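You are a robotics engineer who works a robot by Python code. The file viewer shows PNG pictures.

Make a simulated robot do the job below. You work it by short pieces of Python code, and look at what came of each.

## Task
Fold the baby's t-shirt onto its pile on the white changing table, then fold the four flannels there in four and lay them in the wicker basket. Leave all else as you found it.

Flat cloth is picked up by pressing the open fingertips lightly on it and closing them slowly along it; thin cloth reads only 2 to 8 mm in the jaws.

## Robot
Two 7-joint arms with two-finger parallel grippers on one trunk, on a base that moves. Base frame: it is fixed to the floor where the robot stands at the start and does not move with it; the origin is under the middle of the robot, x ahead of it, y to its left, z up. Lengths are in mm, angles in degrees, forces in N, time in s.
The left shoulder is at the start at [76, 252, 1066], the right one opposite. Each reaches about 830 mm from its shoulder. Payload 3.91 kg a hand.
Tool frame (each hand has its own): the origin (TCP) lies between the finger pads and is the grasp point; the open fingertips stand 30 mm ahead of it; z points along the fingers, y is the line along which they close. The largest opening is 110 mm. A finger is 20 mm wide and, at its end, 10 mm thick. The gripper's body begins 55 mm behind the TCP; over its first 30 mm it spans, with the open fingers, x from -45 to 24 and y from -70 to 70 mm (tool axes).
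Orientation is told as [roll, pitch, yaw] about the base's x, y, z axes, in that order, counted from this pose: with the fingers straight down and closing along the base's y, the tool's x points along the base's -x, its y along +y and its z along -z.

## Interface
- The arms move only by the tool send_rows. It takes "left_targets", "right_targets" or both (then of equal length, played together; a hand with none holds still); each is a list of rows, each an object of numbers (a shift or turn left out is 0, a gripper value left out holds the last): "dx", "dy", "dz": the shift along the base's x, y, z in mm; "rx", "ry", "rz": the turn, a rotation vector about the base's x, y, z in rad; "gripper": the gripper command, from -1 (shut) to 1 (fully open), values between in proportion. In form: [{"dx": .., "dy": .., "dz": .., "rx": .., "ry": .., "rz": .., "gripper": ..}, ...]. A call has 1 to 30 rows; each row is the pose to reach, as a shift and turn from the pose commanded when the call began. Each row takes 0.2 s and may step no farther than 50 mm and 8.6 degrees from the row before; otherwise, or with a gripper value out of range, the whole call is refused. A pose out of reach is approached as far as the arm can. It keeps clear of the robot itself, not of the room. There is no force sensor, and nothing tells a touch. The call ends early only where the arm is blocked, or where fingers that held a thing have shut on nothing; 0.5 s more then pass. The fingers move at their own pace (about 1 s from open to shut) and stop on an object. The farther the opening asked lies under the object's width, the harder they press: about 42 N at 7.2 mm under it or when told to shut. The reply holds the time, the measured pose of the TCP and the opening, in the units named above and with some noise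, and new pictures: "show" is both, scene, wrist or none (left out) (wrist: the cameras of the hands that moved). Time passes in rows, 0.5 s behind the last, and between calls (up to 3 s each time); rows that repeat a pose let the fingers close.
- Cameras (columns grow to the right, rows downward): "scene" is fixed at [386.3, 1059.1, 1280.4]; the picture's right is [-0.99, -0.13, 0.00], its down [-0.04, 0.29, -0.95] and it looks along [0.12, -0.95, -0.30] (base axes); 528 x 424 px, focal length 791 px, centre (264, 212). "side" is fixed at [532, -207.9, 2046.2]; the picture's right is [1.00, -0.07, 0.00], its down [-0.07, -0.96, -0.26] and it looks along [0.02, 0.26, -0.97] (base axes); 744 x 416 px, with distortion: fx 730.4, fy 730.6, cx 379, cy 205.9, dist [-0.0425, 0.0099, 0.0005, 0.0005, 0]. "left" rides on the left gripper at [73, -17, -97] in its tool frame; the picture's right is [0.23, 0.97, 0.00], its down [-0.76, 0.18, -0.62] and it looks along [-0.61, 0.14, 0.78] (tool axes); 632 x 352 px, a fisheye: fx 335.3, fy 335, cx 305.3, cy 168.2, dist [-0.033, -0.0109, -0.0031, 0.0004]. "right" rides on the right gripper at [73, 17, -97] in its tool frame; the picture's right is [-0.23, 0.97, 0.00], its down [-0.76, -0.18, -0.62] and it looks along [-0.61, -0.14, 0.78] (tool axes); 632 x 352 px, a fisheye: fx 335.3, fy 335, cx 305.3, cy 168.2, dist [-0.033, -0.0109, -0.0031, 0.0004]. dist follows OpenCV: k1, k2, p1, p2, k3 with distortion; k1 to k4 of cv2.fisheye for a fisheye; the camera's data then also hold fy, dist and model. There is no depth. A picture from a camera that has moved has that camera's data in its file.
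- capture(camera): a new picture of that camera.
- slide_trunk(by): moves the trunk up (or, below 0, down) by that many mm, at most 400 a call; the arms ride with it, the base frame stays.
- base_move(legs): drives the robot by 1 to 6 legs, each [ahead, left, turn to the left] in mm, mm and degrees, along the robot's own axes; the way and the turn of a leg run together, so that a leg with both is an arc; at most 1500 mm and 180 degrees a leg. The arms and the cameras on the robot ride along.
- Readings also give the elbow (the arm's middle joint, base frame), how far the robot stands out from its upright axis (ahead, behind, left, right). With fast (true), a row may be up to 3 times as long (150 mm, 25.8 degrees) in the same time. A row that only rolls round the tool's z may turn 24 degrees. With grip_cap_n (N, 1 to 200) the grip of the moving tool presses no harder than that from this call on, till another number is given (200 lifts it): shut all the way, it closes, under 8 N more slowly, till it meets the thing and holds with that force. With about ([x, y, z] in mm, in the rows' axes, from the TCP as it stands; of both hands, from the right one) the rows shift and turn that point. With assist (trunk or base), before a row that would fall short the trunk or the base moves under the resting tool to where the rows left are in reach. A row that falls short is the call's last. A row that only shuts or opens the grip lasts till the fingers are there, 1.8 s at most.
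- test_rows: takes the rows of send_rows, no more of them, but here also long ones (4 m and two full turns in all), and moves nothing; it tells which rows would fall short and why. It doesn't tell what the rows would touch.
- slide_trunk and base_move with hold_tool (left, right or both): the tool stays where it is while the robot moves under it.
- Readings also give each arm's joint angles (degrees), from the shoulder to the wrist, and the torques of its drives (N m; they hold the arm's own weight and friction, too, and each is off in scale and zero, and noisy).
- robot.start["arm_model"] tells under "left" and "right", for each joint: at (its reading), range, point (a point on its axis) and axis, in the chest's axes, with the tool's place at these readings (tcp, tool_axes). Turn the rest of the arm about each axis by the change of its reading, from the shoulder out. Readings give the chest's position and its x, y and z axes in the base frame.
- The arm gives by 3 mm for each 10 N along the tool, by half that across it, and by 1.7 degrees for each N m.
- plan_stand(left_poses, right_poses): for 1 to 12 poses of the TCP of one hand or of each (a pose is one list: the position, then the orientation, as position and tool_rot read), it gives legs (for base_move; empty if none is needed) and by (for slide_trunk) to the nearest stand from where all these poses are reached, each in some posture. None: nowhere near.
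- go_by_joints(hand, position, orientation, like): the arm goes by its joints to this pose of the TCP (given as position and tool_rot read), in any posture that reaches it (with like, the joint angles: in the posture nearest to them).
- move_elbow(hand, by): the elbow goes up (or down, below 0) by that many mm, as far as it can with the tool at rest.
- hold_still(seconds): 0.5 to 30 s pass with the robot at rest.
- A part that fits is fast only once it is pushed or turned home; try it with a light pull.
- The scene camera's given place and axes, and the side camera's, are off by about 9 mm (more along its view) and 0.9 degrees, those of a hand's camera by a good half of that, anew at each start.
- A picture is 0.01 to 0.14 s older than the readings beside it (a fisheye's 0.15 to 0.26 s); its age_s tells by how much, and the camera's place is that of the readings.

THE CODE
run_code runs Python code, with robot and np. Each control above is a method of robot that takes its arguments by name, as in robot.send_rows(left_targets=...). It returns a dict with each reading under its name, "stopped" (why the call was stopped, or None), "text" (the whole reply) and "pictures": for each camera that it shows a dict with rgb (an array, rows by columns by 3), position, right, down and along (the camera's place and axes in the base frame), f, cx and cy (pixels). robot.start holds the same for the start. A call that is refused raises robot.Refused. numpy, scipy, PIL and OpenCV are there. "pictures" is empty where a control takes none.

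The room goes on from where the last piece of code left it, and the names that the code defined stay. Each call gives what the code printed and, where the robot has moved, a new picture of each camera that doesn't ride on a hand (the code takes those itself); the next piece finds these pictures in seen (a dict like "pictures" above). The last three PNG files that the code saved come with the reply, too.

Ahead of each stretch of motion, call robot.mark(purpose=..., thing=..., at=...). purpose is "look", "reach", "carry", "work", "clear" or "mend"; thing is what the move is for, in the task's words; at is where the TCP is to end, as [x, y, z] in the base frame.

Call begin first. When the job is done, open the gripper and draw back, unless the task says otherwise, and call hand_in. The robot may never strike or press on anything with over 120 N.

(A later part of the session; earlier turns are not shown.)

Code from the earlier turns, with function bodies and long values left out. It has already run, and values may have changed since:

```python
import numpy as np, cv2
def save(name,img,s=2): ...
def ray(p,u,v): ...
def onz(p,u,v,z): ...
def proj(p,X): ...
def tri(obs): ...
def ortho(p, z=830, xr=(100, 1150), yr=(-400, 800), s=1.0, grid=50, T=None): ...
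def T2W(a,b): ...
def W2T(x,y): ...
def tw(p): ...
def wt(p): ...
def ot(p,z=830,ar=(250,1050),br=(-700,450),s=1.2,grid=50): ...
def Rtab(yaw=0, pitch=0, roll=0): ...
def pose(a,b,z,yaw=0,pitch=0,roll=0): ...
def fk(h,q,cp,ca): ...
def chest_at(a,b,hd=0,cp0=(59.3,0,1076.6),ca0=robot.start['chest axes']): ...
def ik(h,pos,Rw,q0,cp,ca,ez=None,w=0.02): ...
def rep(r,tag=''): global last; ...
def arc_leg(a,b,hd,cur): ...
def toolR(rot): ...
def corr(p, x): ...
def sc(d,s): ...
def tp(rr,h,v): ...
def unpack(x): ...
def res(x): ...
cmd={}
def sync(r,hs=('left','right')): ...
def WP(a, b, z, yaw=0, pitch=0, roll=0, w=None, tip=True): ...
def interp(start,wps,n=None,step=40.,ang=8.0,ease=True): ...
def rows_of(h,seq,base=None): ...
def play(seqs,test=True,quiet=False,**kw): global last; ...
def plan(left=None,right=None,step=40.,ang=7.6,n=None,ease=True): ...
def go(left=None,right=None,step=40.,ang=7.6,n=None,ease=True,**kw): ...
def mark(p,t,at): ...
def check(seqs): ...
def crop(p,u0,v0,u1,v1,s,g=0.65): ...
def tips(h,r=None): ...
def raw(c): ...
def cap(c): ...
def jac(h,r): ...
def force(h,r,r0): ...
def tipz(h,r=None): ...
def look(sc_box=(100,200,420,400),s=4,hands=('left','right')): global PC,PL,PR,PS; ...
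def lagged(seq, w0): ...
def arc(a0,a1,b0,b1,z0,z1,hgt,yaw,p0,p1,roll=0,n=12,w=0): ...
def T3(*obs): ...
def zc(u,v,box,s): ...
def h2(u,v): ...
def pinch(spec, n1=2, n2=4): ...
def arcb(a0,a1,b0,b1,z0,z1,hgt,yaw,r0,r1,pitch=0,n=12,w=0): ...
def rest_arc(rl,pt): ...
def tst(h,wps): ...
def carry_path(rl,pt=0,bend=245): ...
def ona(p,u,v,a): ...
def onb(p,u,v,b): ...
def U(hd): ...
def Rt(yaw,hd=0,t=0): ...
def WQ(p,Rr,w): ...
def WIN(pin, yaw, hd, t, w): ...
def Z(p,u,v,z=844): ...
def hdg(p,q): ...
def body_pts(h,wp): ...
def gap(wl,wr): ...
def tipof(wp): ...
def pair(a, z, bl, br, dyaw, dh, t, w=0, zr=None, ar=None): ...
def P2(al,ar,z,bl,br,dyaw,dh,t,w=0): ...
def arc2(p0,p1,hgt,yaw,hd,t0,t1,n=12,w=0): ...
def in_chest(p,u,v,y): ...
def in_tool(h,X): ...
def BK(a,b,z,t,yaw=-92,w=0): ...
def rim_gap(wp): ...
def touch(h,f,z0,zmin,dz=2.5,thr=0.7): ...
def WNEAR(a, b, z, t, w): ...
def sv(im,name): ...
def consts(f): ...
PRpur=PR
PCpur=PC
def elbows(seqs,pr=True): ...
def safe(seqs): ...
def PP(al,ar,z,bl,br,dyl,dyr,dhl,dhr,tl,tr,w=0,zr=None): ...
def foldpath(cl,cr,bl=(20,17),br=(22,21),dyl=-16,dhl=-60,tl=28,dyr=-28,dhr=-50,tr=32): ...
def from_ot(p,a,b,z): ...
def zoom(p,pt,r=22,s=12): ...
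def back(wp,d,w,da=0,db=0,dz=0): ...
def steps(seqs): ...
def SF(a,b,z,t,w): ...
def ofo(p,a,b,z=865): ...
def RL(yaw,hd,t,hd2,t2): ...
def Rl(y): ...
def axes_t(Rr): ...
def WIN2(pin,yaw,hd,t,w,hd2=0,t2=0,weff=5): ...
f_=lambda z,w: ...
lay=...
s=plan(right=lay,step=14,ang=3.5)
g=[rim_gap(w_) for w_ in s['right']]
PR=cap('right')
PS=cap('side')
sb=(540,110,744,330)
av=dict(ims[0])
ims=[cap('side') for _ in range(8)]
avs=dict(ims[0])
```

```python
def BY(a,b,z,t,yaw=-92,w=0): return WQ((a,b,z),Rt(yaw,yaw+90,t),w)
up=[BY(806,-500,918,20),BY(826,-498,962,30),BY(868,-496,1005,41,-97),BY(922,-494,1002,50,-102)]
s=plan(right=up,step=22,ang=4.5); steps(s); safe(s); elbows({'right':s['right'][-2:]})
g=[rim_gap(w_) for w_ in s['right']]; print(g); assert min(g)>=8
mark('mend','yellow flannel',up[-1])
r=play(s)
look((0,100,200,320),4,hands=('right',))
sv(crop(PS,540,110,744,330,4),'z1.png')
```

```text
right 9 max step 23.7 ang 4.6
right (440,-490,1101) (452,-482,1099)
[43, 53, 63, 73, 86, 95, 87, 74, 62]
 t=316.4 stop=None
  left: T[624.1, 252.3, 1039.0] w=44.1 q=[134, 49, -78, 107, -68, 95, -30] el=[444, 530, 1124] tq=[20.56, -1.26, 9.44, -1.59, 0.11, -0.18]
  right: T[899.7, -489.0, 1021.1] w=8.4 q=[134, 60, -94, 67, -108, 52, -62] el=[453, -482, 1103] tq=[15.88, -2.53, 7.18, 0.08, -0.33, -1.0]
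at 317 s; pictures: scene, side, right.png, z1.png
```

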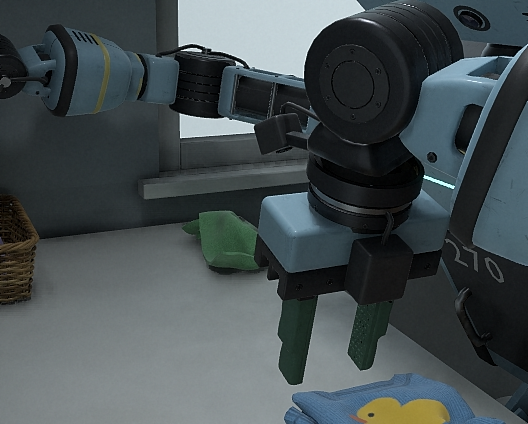

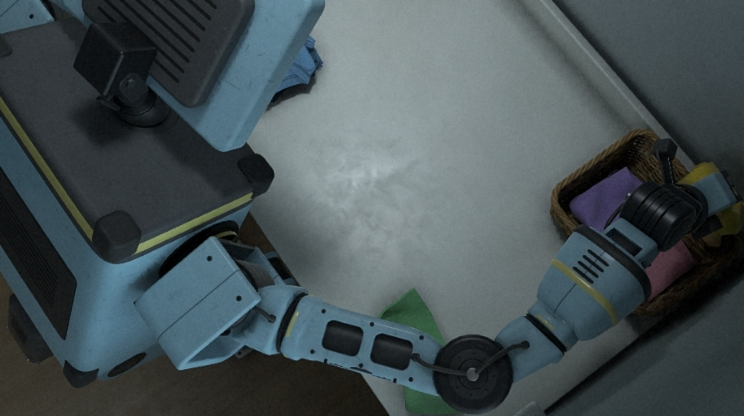

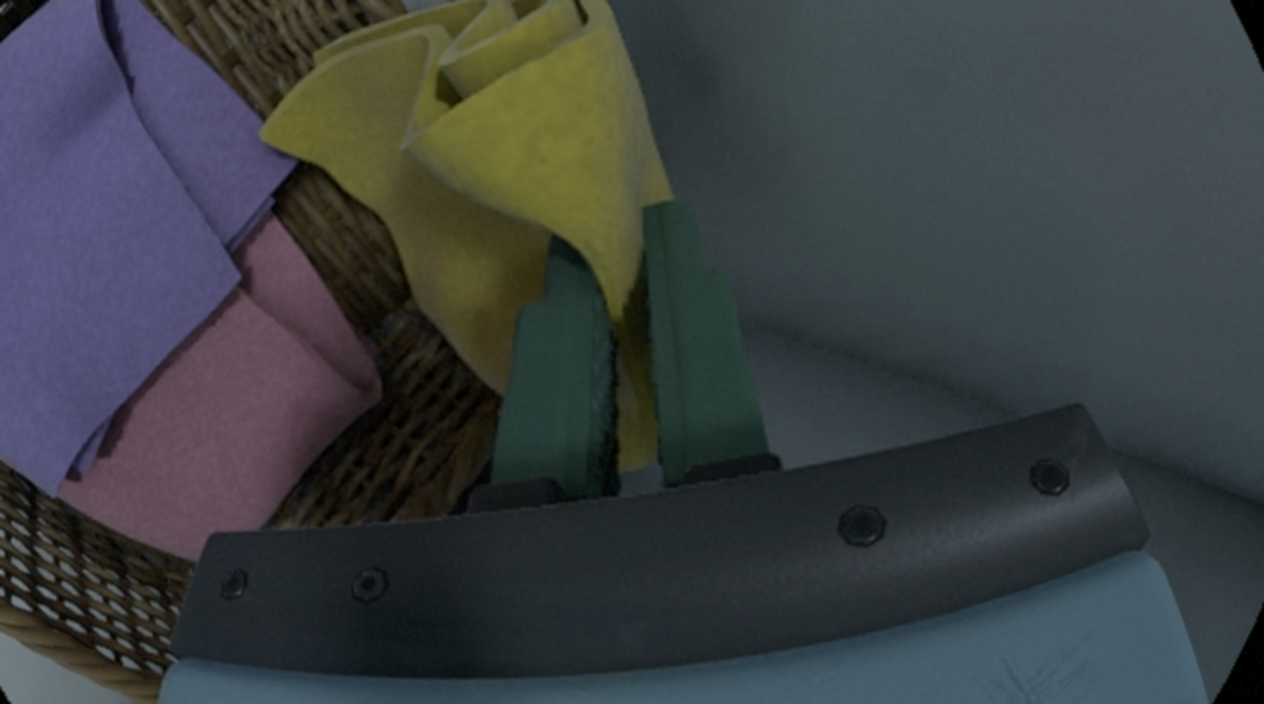

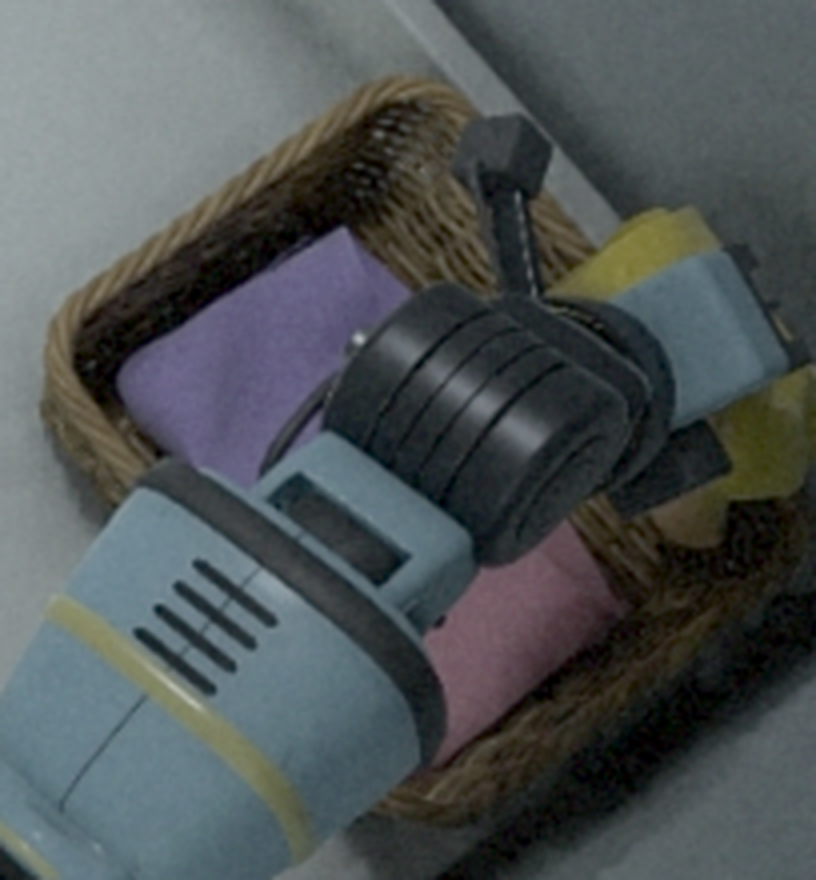

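```python
lay=[BY(923,-493,982,50,-102),BY(921,-493,958,50,-102),BY(890,-494,951,47,-101),BY(855,-496,944,42,-98),BY(828,-498,929,33,-95),BY(810,-499,913,25,-93),BY(798,-499,901,18,-92)]
s=plan(right=lay,step=14,ang=3.5); steps(s); safe(s)
g=[rim_gap(w_) for w_ in s['right']]; print(g); assert min(g)>=8
mark('carry','yellow flannel',lay[-1])
r=play(s)
look((0,100,200,320),4,hands=('right',))
sv(crop(PS,540,110,744,330,4),'z1.png')
```

```text
right 15 max step 16.7 ang 3.8
[51, 39, 26, 25, 38, 45, 35, 30, 30, 30, 31, 32, 34, 34, 34]
 t=320.2 stop=None
  left: T[624.1, 252.3, 1039.0] w=44.1 q=[134, 49, -78, 107, -68, 95, -30] el=[444, 530, 1124] tq=[20.6, -1.49, 8.96, -1.46, 0.11, -0.21]
  right: T[789.4, -498.2, 930.2] w=8.4 q=[130, 67, -94, 71, -91, 76, -81] el=[423, -504, 1086] tq=[13.37, -1.32, 6.11, 0.14, -0.03, -0.05]
at 320 s; pictures: scene, side, right.png, z1.png
```

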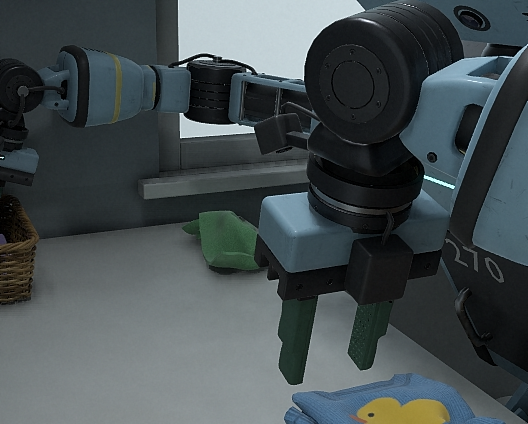

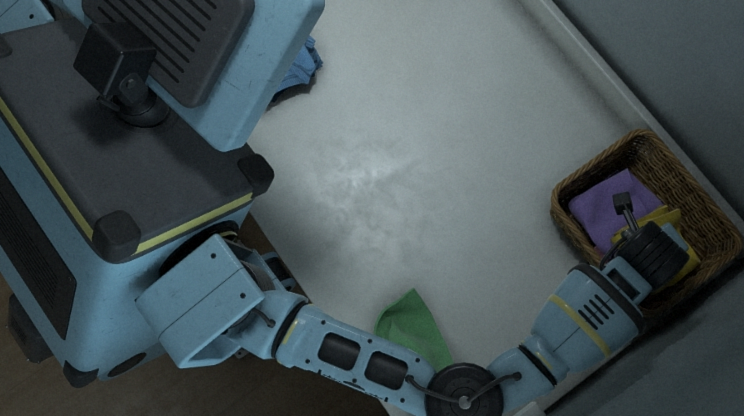

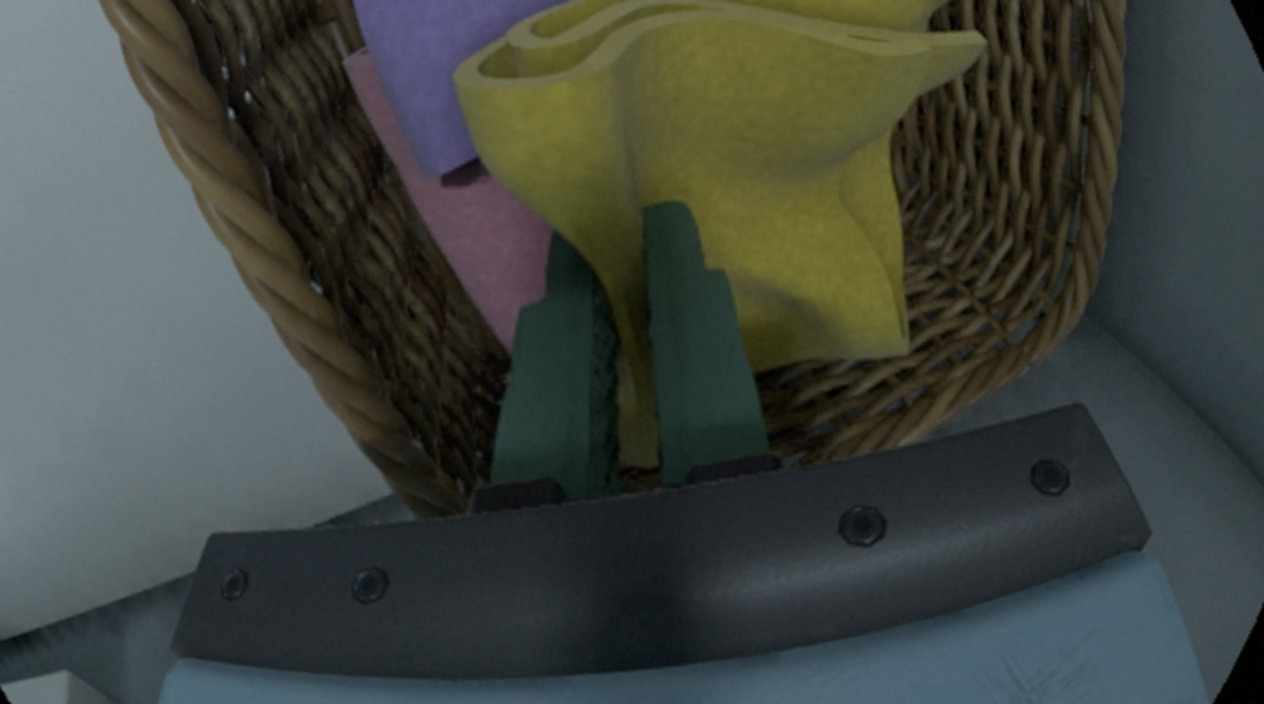

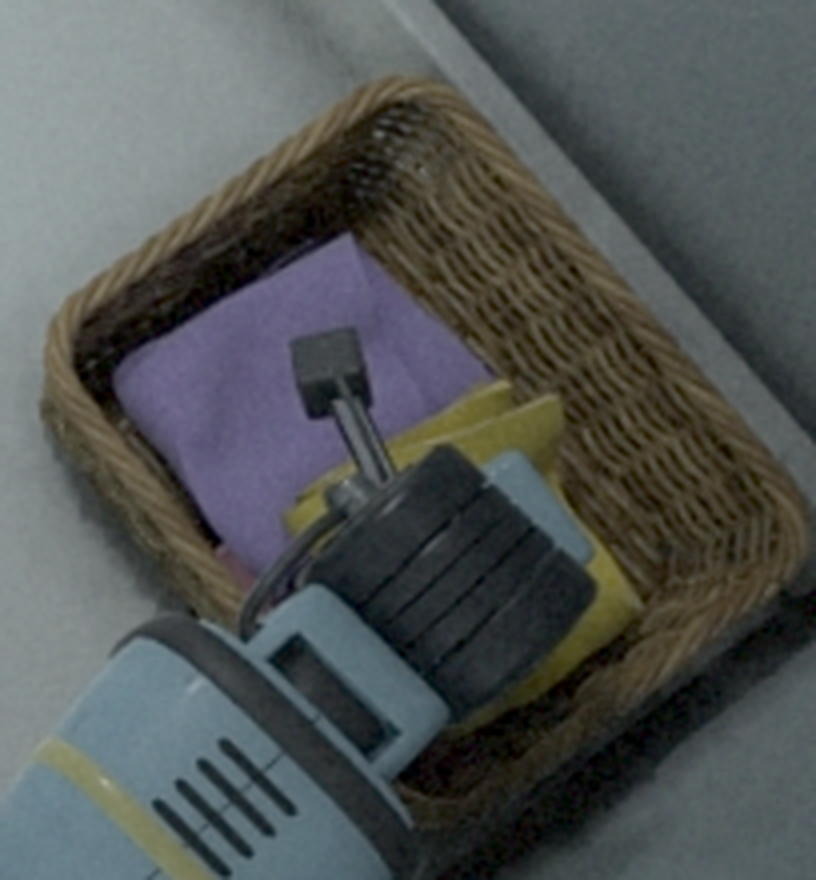

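```python
def avg(c,n=8):
    ims=[cap(c) for _ in range(n)]
    av=dict(ims[0]); av['rgb']=np.mean([p['rgb'].astype(float) for p in ims],0).astype(np.uint8); return av
PR=avg('right',4); PS=avg('side',10)
sv(crop(PR,220,0,520,70,4.2,0.5),'z1.png')
sv(crop(PS,605,190,700,250,12,0.5),'z2.png')
sb=(540,110,744,330)
print(T3((PR,*h2(983,36)),(PS,*zc(557,396,sb,4))))
print([np.round(wt(onz(PS,*zc(508,382,sb,4),z))).tolist() for z in (890,905,920)])
```

```text
[ 902.5 -476.3  904. ] [2.4, 2.4]
[ 902.46207629 -476.29270291  903.99673123]
[[895.0, -462.0, 890.0], [888.0, -462.0, 905.0], [881.0, -462.0, 920.0]]
at 320 s; pictures: z1.png, z2.png
```

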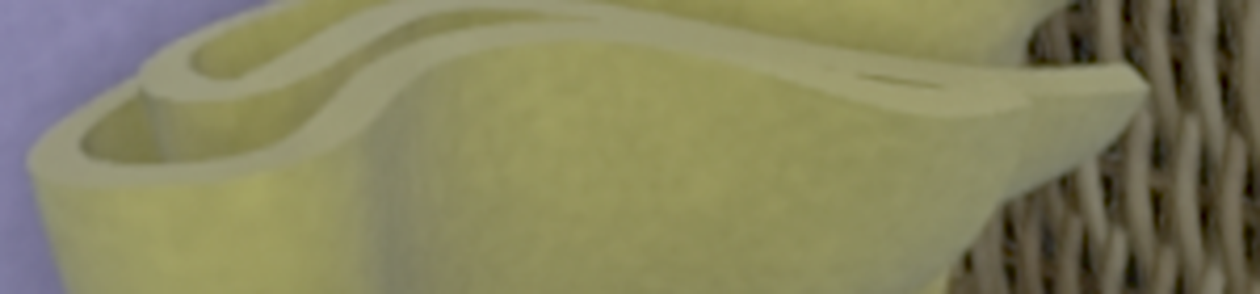

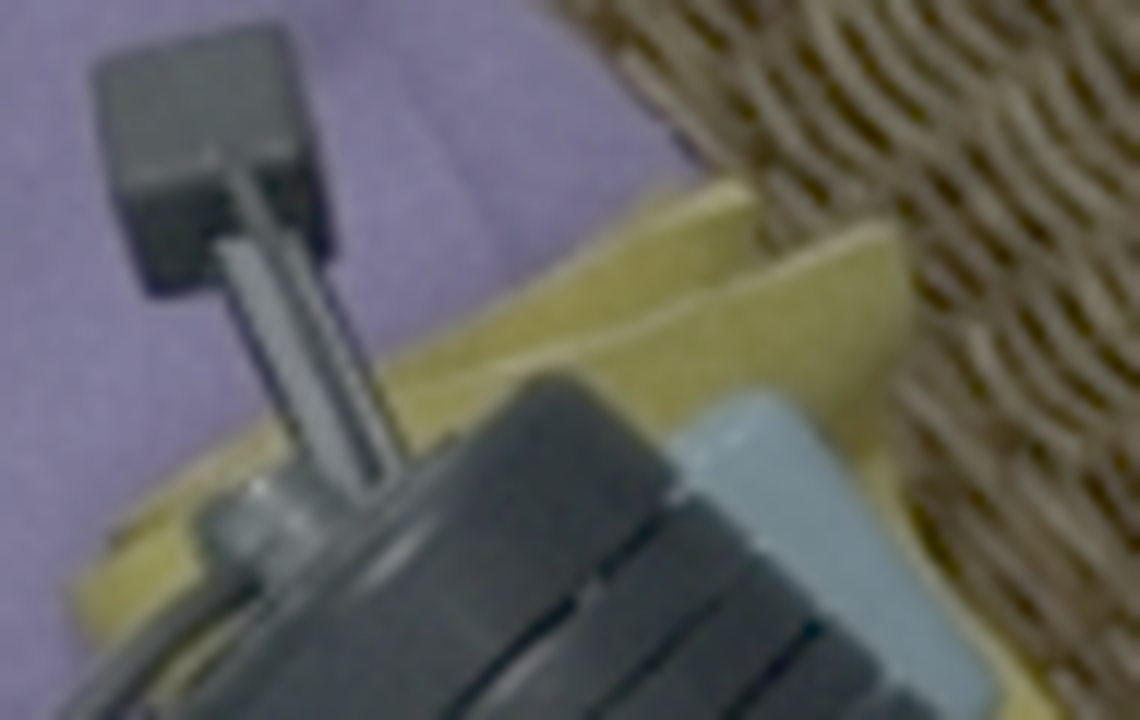

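```python
box=(130,215,290,300)
for uv,hv in [((730,290),(460,231)),((900,303),(388,298)),((625,395),(580,236))]:
    T3((PCpur,*zc(*uv,box,8)),(PRpur,*h2(*hv)))
PC=avg('scene',6)
sv(crop(PC,175,200,285,280,10),'z1.png')
relR=[BK(798,-499,900,16,w=0),BK(796,-499,899,13,w=18),BK(792,-499,900,9,w=26),BK(786,-499,903,5,w=28),BK(782,-499,909,2,w=28),BK(781,-499,926,0,w=28),BK(783,-497,950,0,w=30)]
print([rim_gap(w_) for w_ in relR])
for t in (15,25,32):
    way=[WQ((775,-470,985),Rt(-96,0,0),32),WQ((680,-400,990),Rt(-128,180,8),36),WQ((560,-345,960),Rt(-165,180,t*.8),36),WQ((495,-330,915),Rt(-182,180,t),36),WQ((464,-330,862),Rt(-182,180,t),36)]
    sq={'right':relR+interp(relR[-1],way,16)}; print(t); check(sq)
```

```text
[ 478.  -325.8  881.3] [1.2, 1.2]
[ 442.7 -322.2  878.7] [3.3, 3.3]
[ 482.4 -364.5  848.8] [0.4, 0.4]
[35, 27, 22, 18, 15, 15, 27]
15
right 23 err 0.0 q [138, 89, -104, 137, -77, 100, 54] elbow b -548.0 -454.0 z 1069.0 end [ 303. -548. 1069.]
every row is in reach
25
right 23 err 0.0 q [140, 84, -110, 130, -71, 103, 53] elbow b -542.0 -454.0 z 1077.0 end [ 333. -542. 1077.]
every row is in reach
32
right 23 err 0.0 q [146, 79, -119, 125, -66, 104, 51] elbow b -535.0 -454.0 z 1088.0 end [ 354. -535. 1089.]
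every row is in reach
at 320 s; pictures: scene, side, z1.png
```

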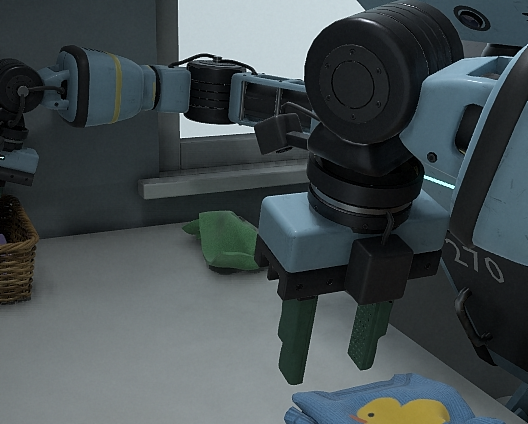

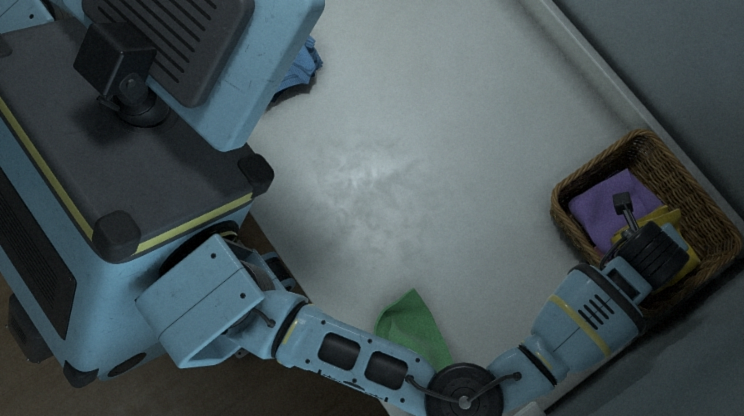

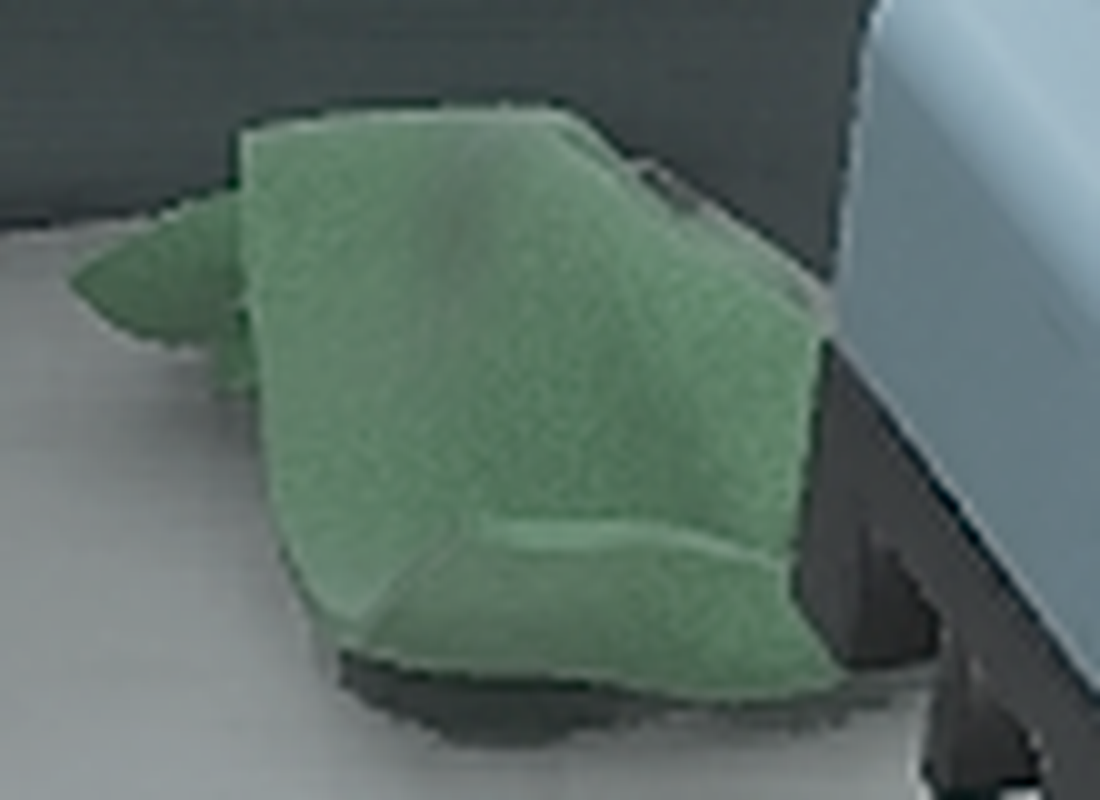

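```python
Rg=Rt(-184,210,27)
wgG=WQ((460,-338,862),Rg,36)
way=[WQ((775,-470,985),Rt(-96,0,0),32),WQ((680,-400,990),Rt(-128,200,8),36),WQ((550,-330,965),Rt(-168,210,21),36),back(wgG,58,36)]
sq={'right':relR+interp(relR[-1],way,15)}; steps(sq); safe(sq); check(sq)
mark('clear','yellow flannel',way[0]); 
r=play({'right':sq['right'][:9]},quiet=True)
PRy=cap('right')
mark('reach','green flannel',way[-1])
r=play({'right':sq['right'][9:]})
look((175,200,285,280),10,hands=('right',))
sv(crop(PRy,0,0,632,352,2,0.5),'z1.png')
PS=avg('side'); sv(ot(PS,890,(700,960),(-610,-320),3,50),'z2.png')
```

```text
right 22 max step 32.7 ang 7.5
right 22 err 0.0 q [151, 73, -114, 130, -68, 111, 65] elbow b -521.0 -454.0 z 1088.0 end [ 383. -521. 1118.]
every row is in reach
 t=325.7 stop=None
  left: T[624.1, 252.3, 1039.1] w=44.1 q=[134, 49, -78, 107, -68, 96, -30] el=[445, 529, 1123] tq=[20.82, -1.27, 9.0, -1.46, 0.08, -0.13]
  right: T[494.4, -317.8, 939.9] w=36.5 q=[147, 73, -109, 130, -68, 113, 65] el=[384, -522, 1108] tq=[9.28, -4.79, 5.67, -0.62, 0.27, 0.32]
at 326 s; pictures: scene, side, right.png, z1.png, z2.png
```

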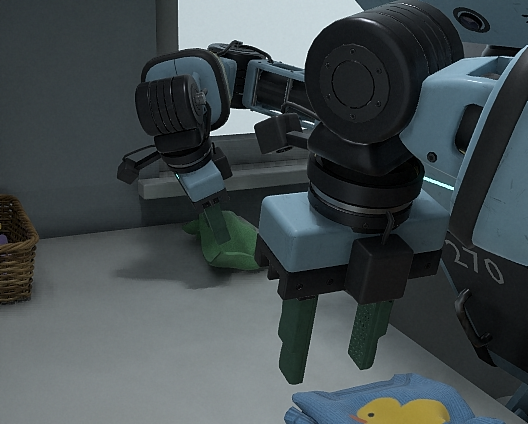

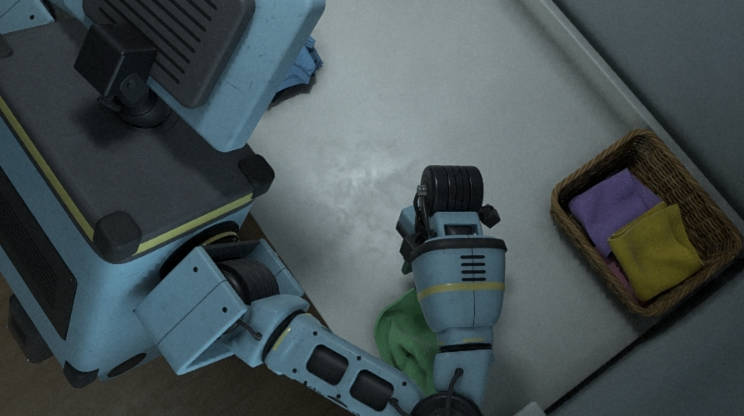

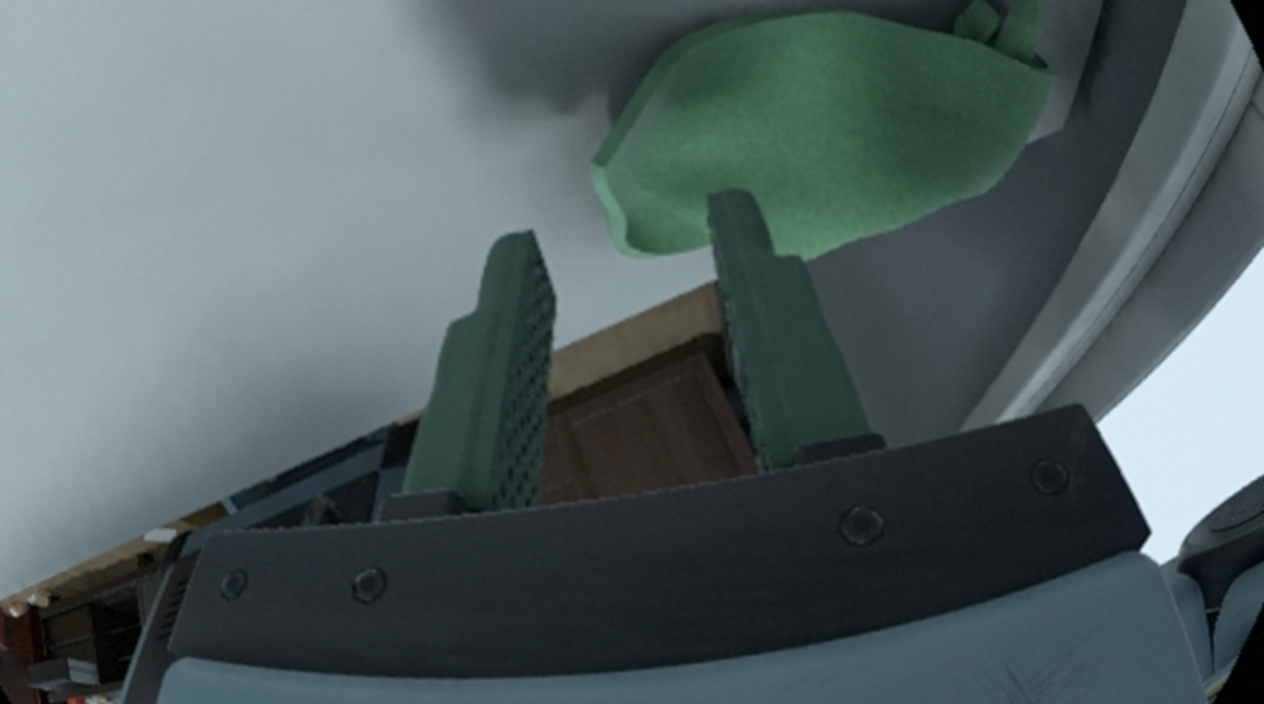

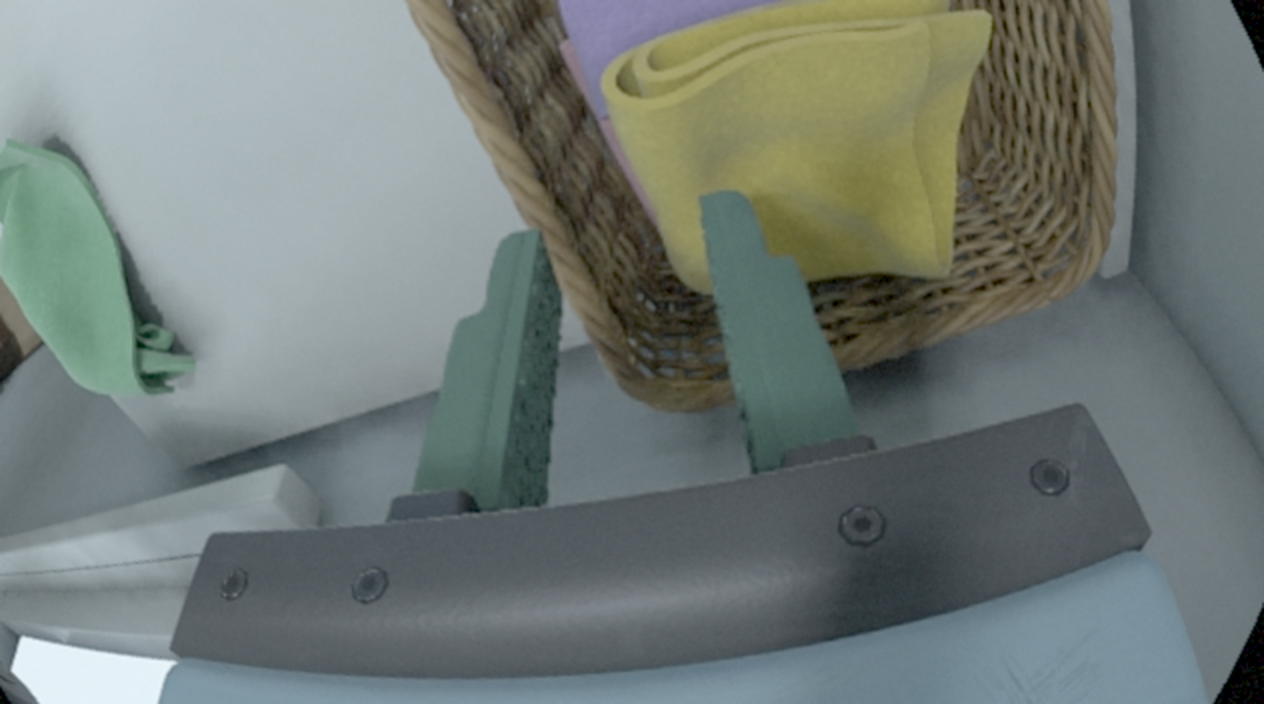

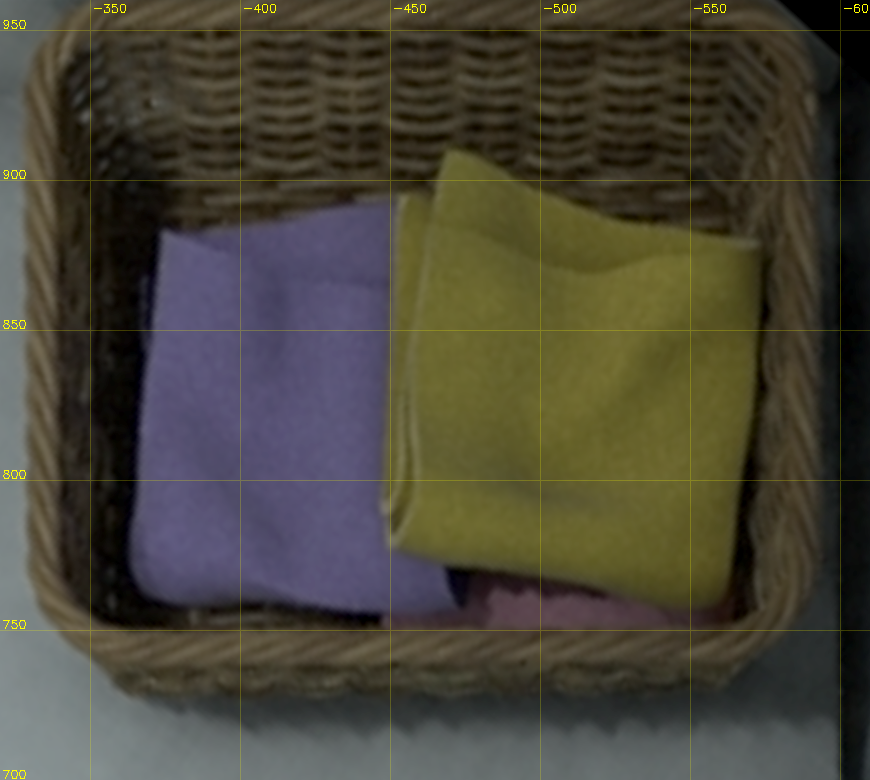

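```python
G=T3((PR,*h2(596,164)),(PRpur,*h2(460,231)),(PCpur,*zc(730,290,(130,215,290,300),8)))
assert np.linalg.norm(G-np.array([478,-326,881]))<5
wgG=WQ((461,-337,862),Rg,36)
s=interp(cmd['right'],[wgG],4)+lagged(interp(wgG,[WQ((461,-337,862),Rg,0)],5,ease=False),36)
mark('reach','green flannel',wgG)
r=play({'right':s})
look((175,200,285,280),10,hands=('right',))
```

```text
[ 477.9 -325.8  881.5] [0.3, 1.4, 1.1]
 t=329.1 stop=None
  left: T[624.1, 252.3, 1039.0] w=44.1 q=[134, 49, -78, 107, -68, 95, -30] el=[445, 529, 1123] tq=[20.56, -1.09, 9.55, -1.32, 0.07, -0.09]
  right: T[472.5, -330.1, 888.5] w=2.7 q=[143, 78, -114, 134, -77, 108, 64] el=[363, -532, 1089] tq=[8.43, -3.3, 5.49, 0.49, 0.15, 0.42]
at 329 s; pictures: scene, side, right.png, z1.png
```

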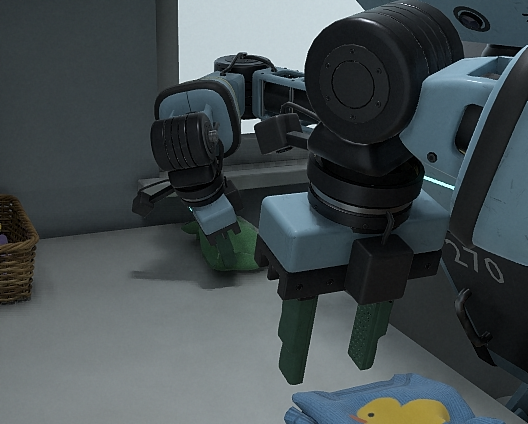

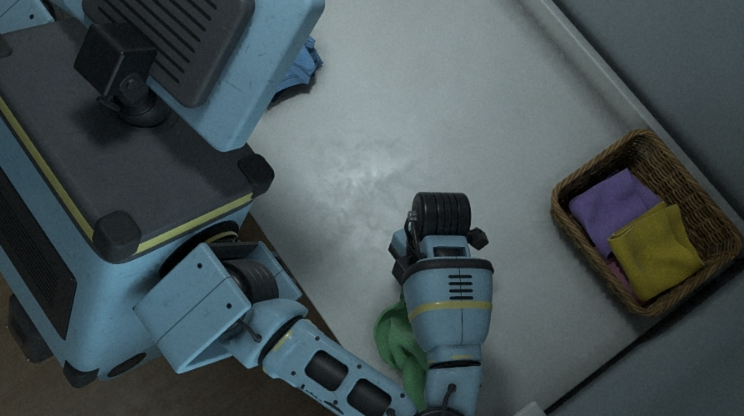

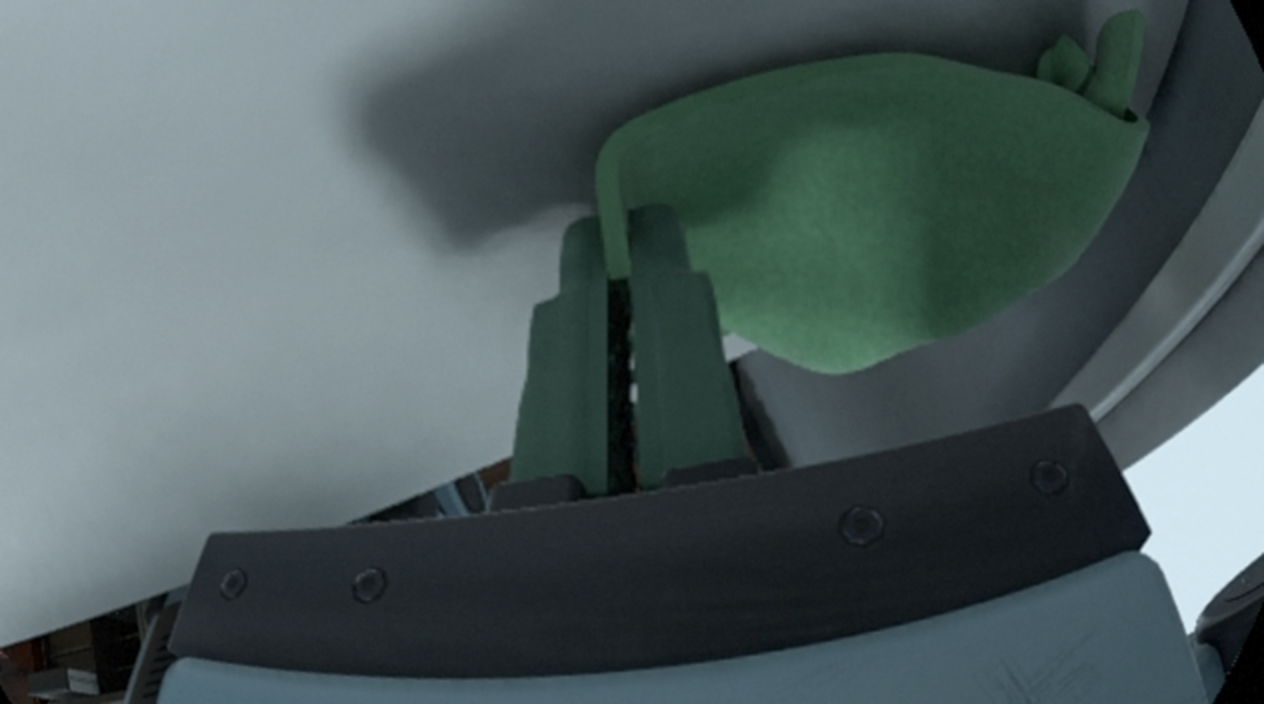

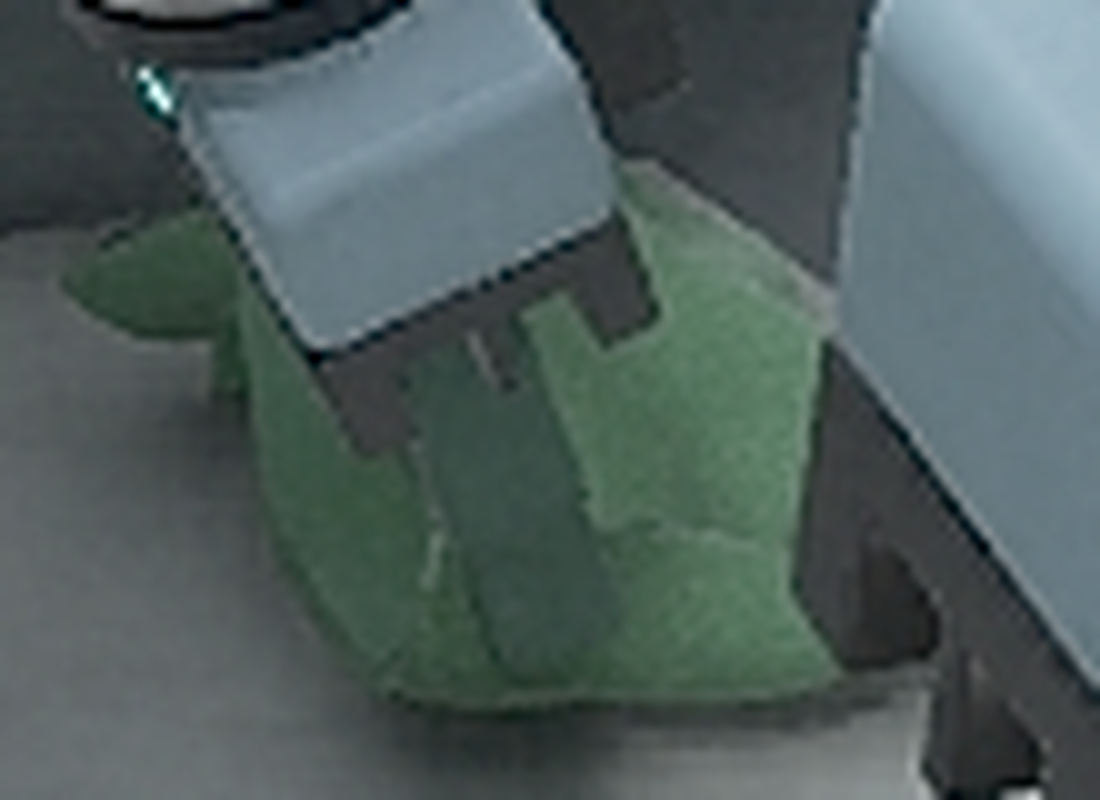

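```python
wayR=[WQ((492,-330,930),Rt(-186,215,14),0),WQ((562,-300,1040),Rt(-196,-60,7),0),WQ((622,-240,1135),Rt(-210,-40,14),0),WQ((648,-195,1180),Rt(-220,-35,16),0)]
wayL=[WQ((635,130,1045),Rt(96,-84,40),44),WQ((645,-5,1040),Rt(104,-76,62),44)]
s=plan(left=wayL,right=wayR,step=28); steps(s); check(s); elbows(s); safe(s)
print(min(gap(a_,b_) for a_,b_ in zip(s['left'],s['right'])))
```

```text
left 15 max step 17.2 ang 4.3
right 15 max step 29.7 ang 4.5
left 15 err 0.0 q [121, 35, -75, 115, -86, 41, 2] elbow b 468.0 527.0 z 1070.0 end [ 504.  468. 1070.]
right 15 err 0.0 q [169, 40, -96, 94, -68, 112, 97] elbow b -537.0 -399.0 z 1092.0 end [ 450. -399. 1264.]
every row is in reach
left (448,526,1122) (450,524,1121) (453,522,1120) (456,520,1117) (459,518,1113) (462,515,1108) (465,513,1103) (470,508,1099) (475,504,1096) (480,498,1092) (485,493,1088) (490,487,1084) (494,481,1079) (499,474,1075) (503,468,1070)
right (353,-534,1091) (347,-536,1095) (343,-537,1099) (347,-535,1108) (354,-531,1118) (363,-525,1131) (373,-518,1145) (383,-509,1159) (396,-497,1177) (409,-482,1194) (420,-466,1211) (430,-449,1227) (437,-433,1240) (444,-416,1253) (450,-399,1264)
191.5201000484115
at 329 s; pictures: scene, side
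```

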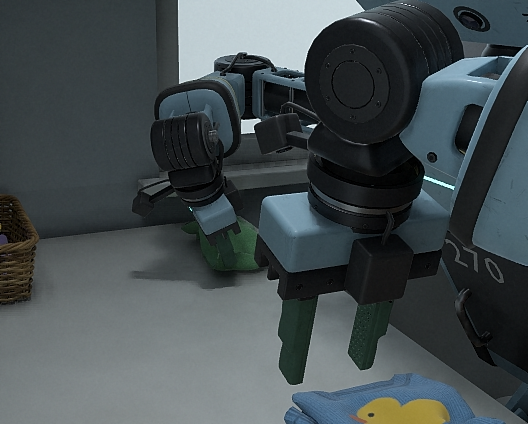

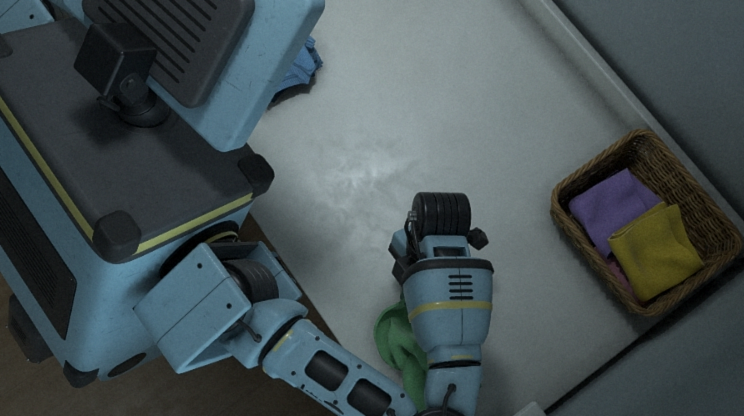

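```python
mark('carry','green flannel',wayR[-1])
r=play(s)
print('ok')
```

```text
t=332.6 stop=None
  left: T[637.9, 20.8, 1054.5] w=44.1 q=[122, 35, -76, 115, -86, 41, 2] el=[504, 469, 1073] tq=[21.57, 1.15, 10.24, -0.3, -0.02, -0.57]
  right: T[641.4, -189.2, 1208.8] w=2.7 q=[167, 40, -93, 94, -69, 114, 97] el=[456, -398, 1258] tq=[12.46, -2.92, 5.28, -3.8, -0.31, -0.05]
ok
at 333 s; pictures: scene, side
```

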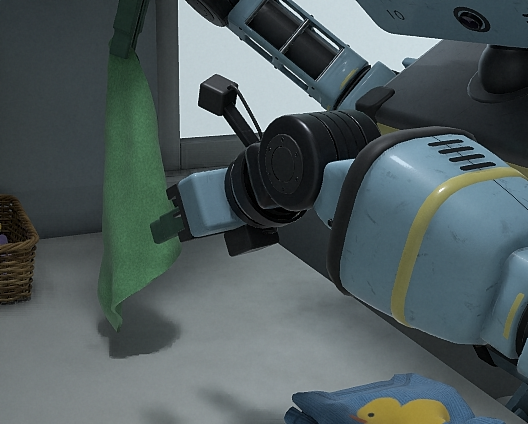

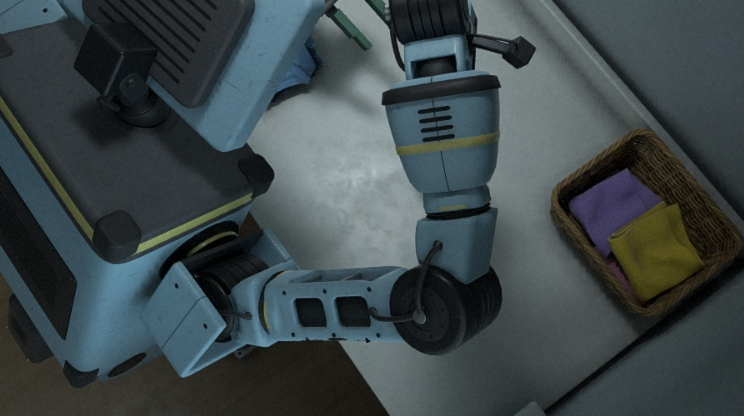

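```python
look((0,0,300,360),2.8)
```

```text
at 334 s; pictures: left.png, right.png, z1.png
```

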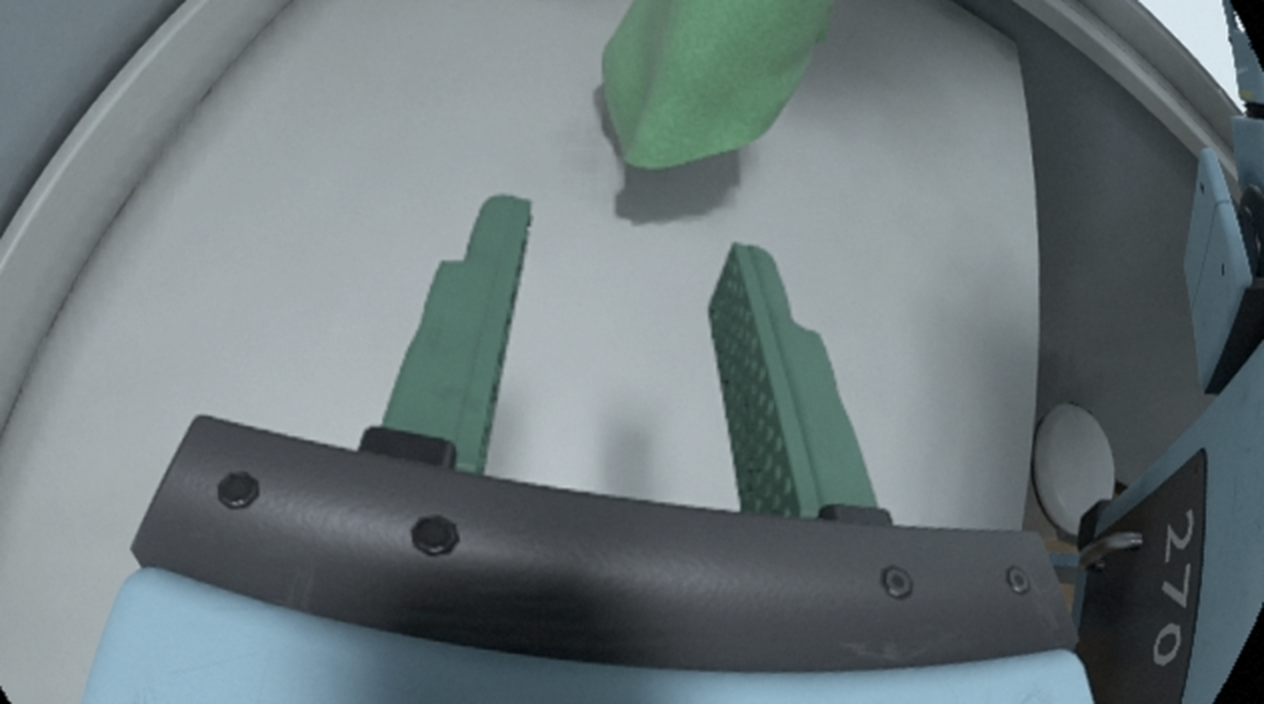

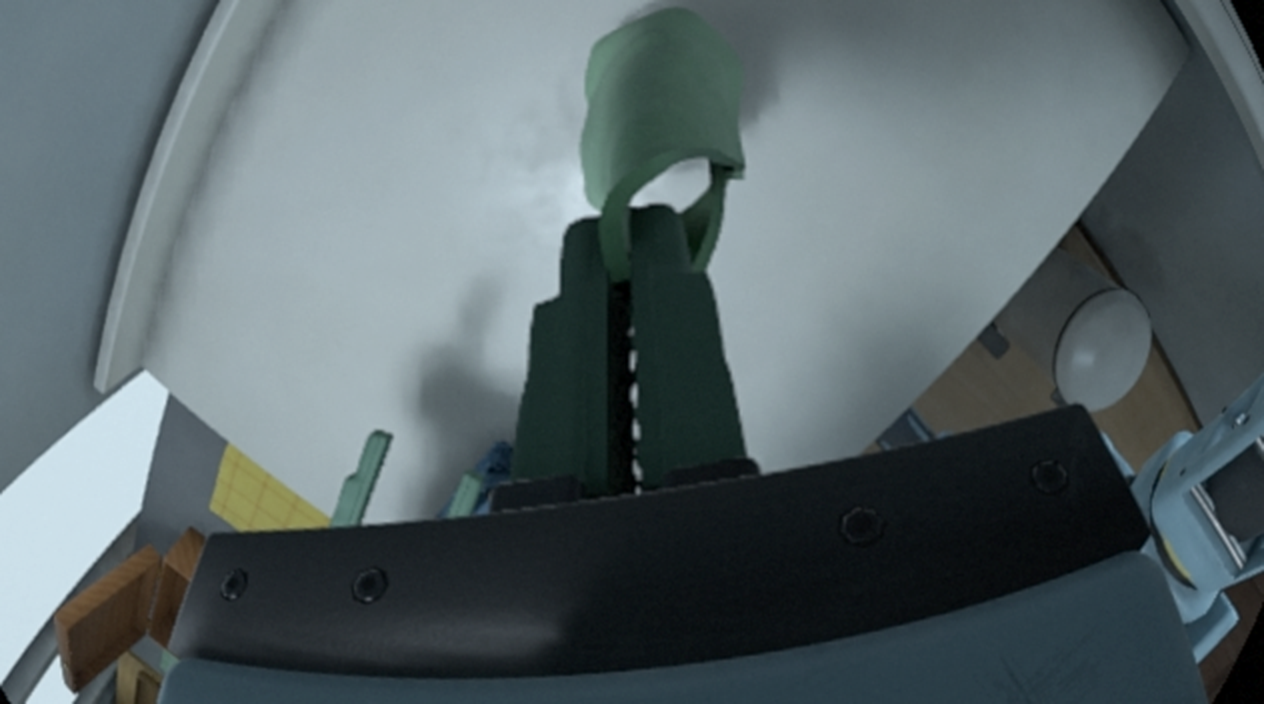

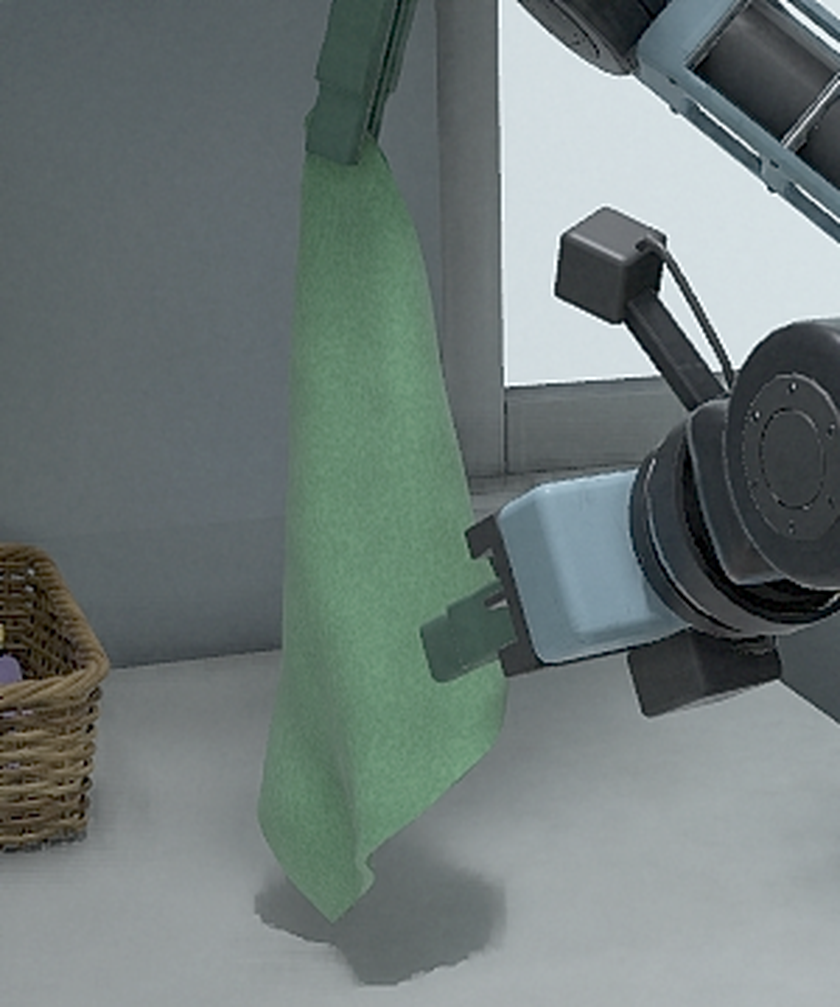

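```python
PR=avg('right',3)
sv(crop(PR,280,0,400,150,7,0.5),'z1.png')
sv(ot(PR,985,(540,740),(-330,-100),4,20),'z2.png')
p0=tipof(cmd['right'])
fr=[0.5,1.5,3,5,7,9,11,13,15,17,19,21,23,24]
roll=[WQ(p0,Rt(-220+216*f/24.,-35,16),0) for f in fr]
tail=interp(roll[-1],[WQ((655,-200,1180),Rt(20,35,18),0)],5,ease=False)
sq={'right':roll+tail}
check(sq); elbows({'right':sq['right'][-3:]})
```

```text
right 19 err 0.0 q [161, 50, -85, 95, -65, 104, -144] elbow b -444.0 -399.0 z 1217.0 end [ 445. -444. 1217.]
right hand would fall short: row 12, 13, 14, 15, 16, 17, 18, 19, 20 (row 12: joint 1, 7 at its end (1 is at the shoulder); short by 2.0 mm and 95.0 degrees; another posture of the arm reaches the last pose; with assist the robot looks for a place from which the rows are in reach)
right (496,-240,1291) (495,-251,1291) (473,-349,1277)
at 339 s; pictures: scene, side, z1.png, z2.png
```

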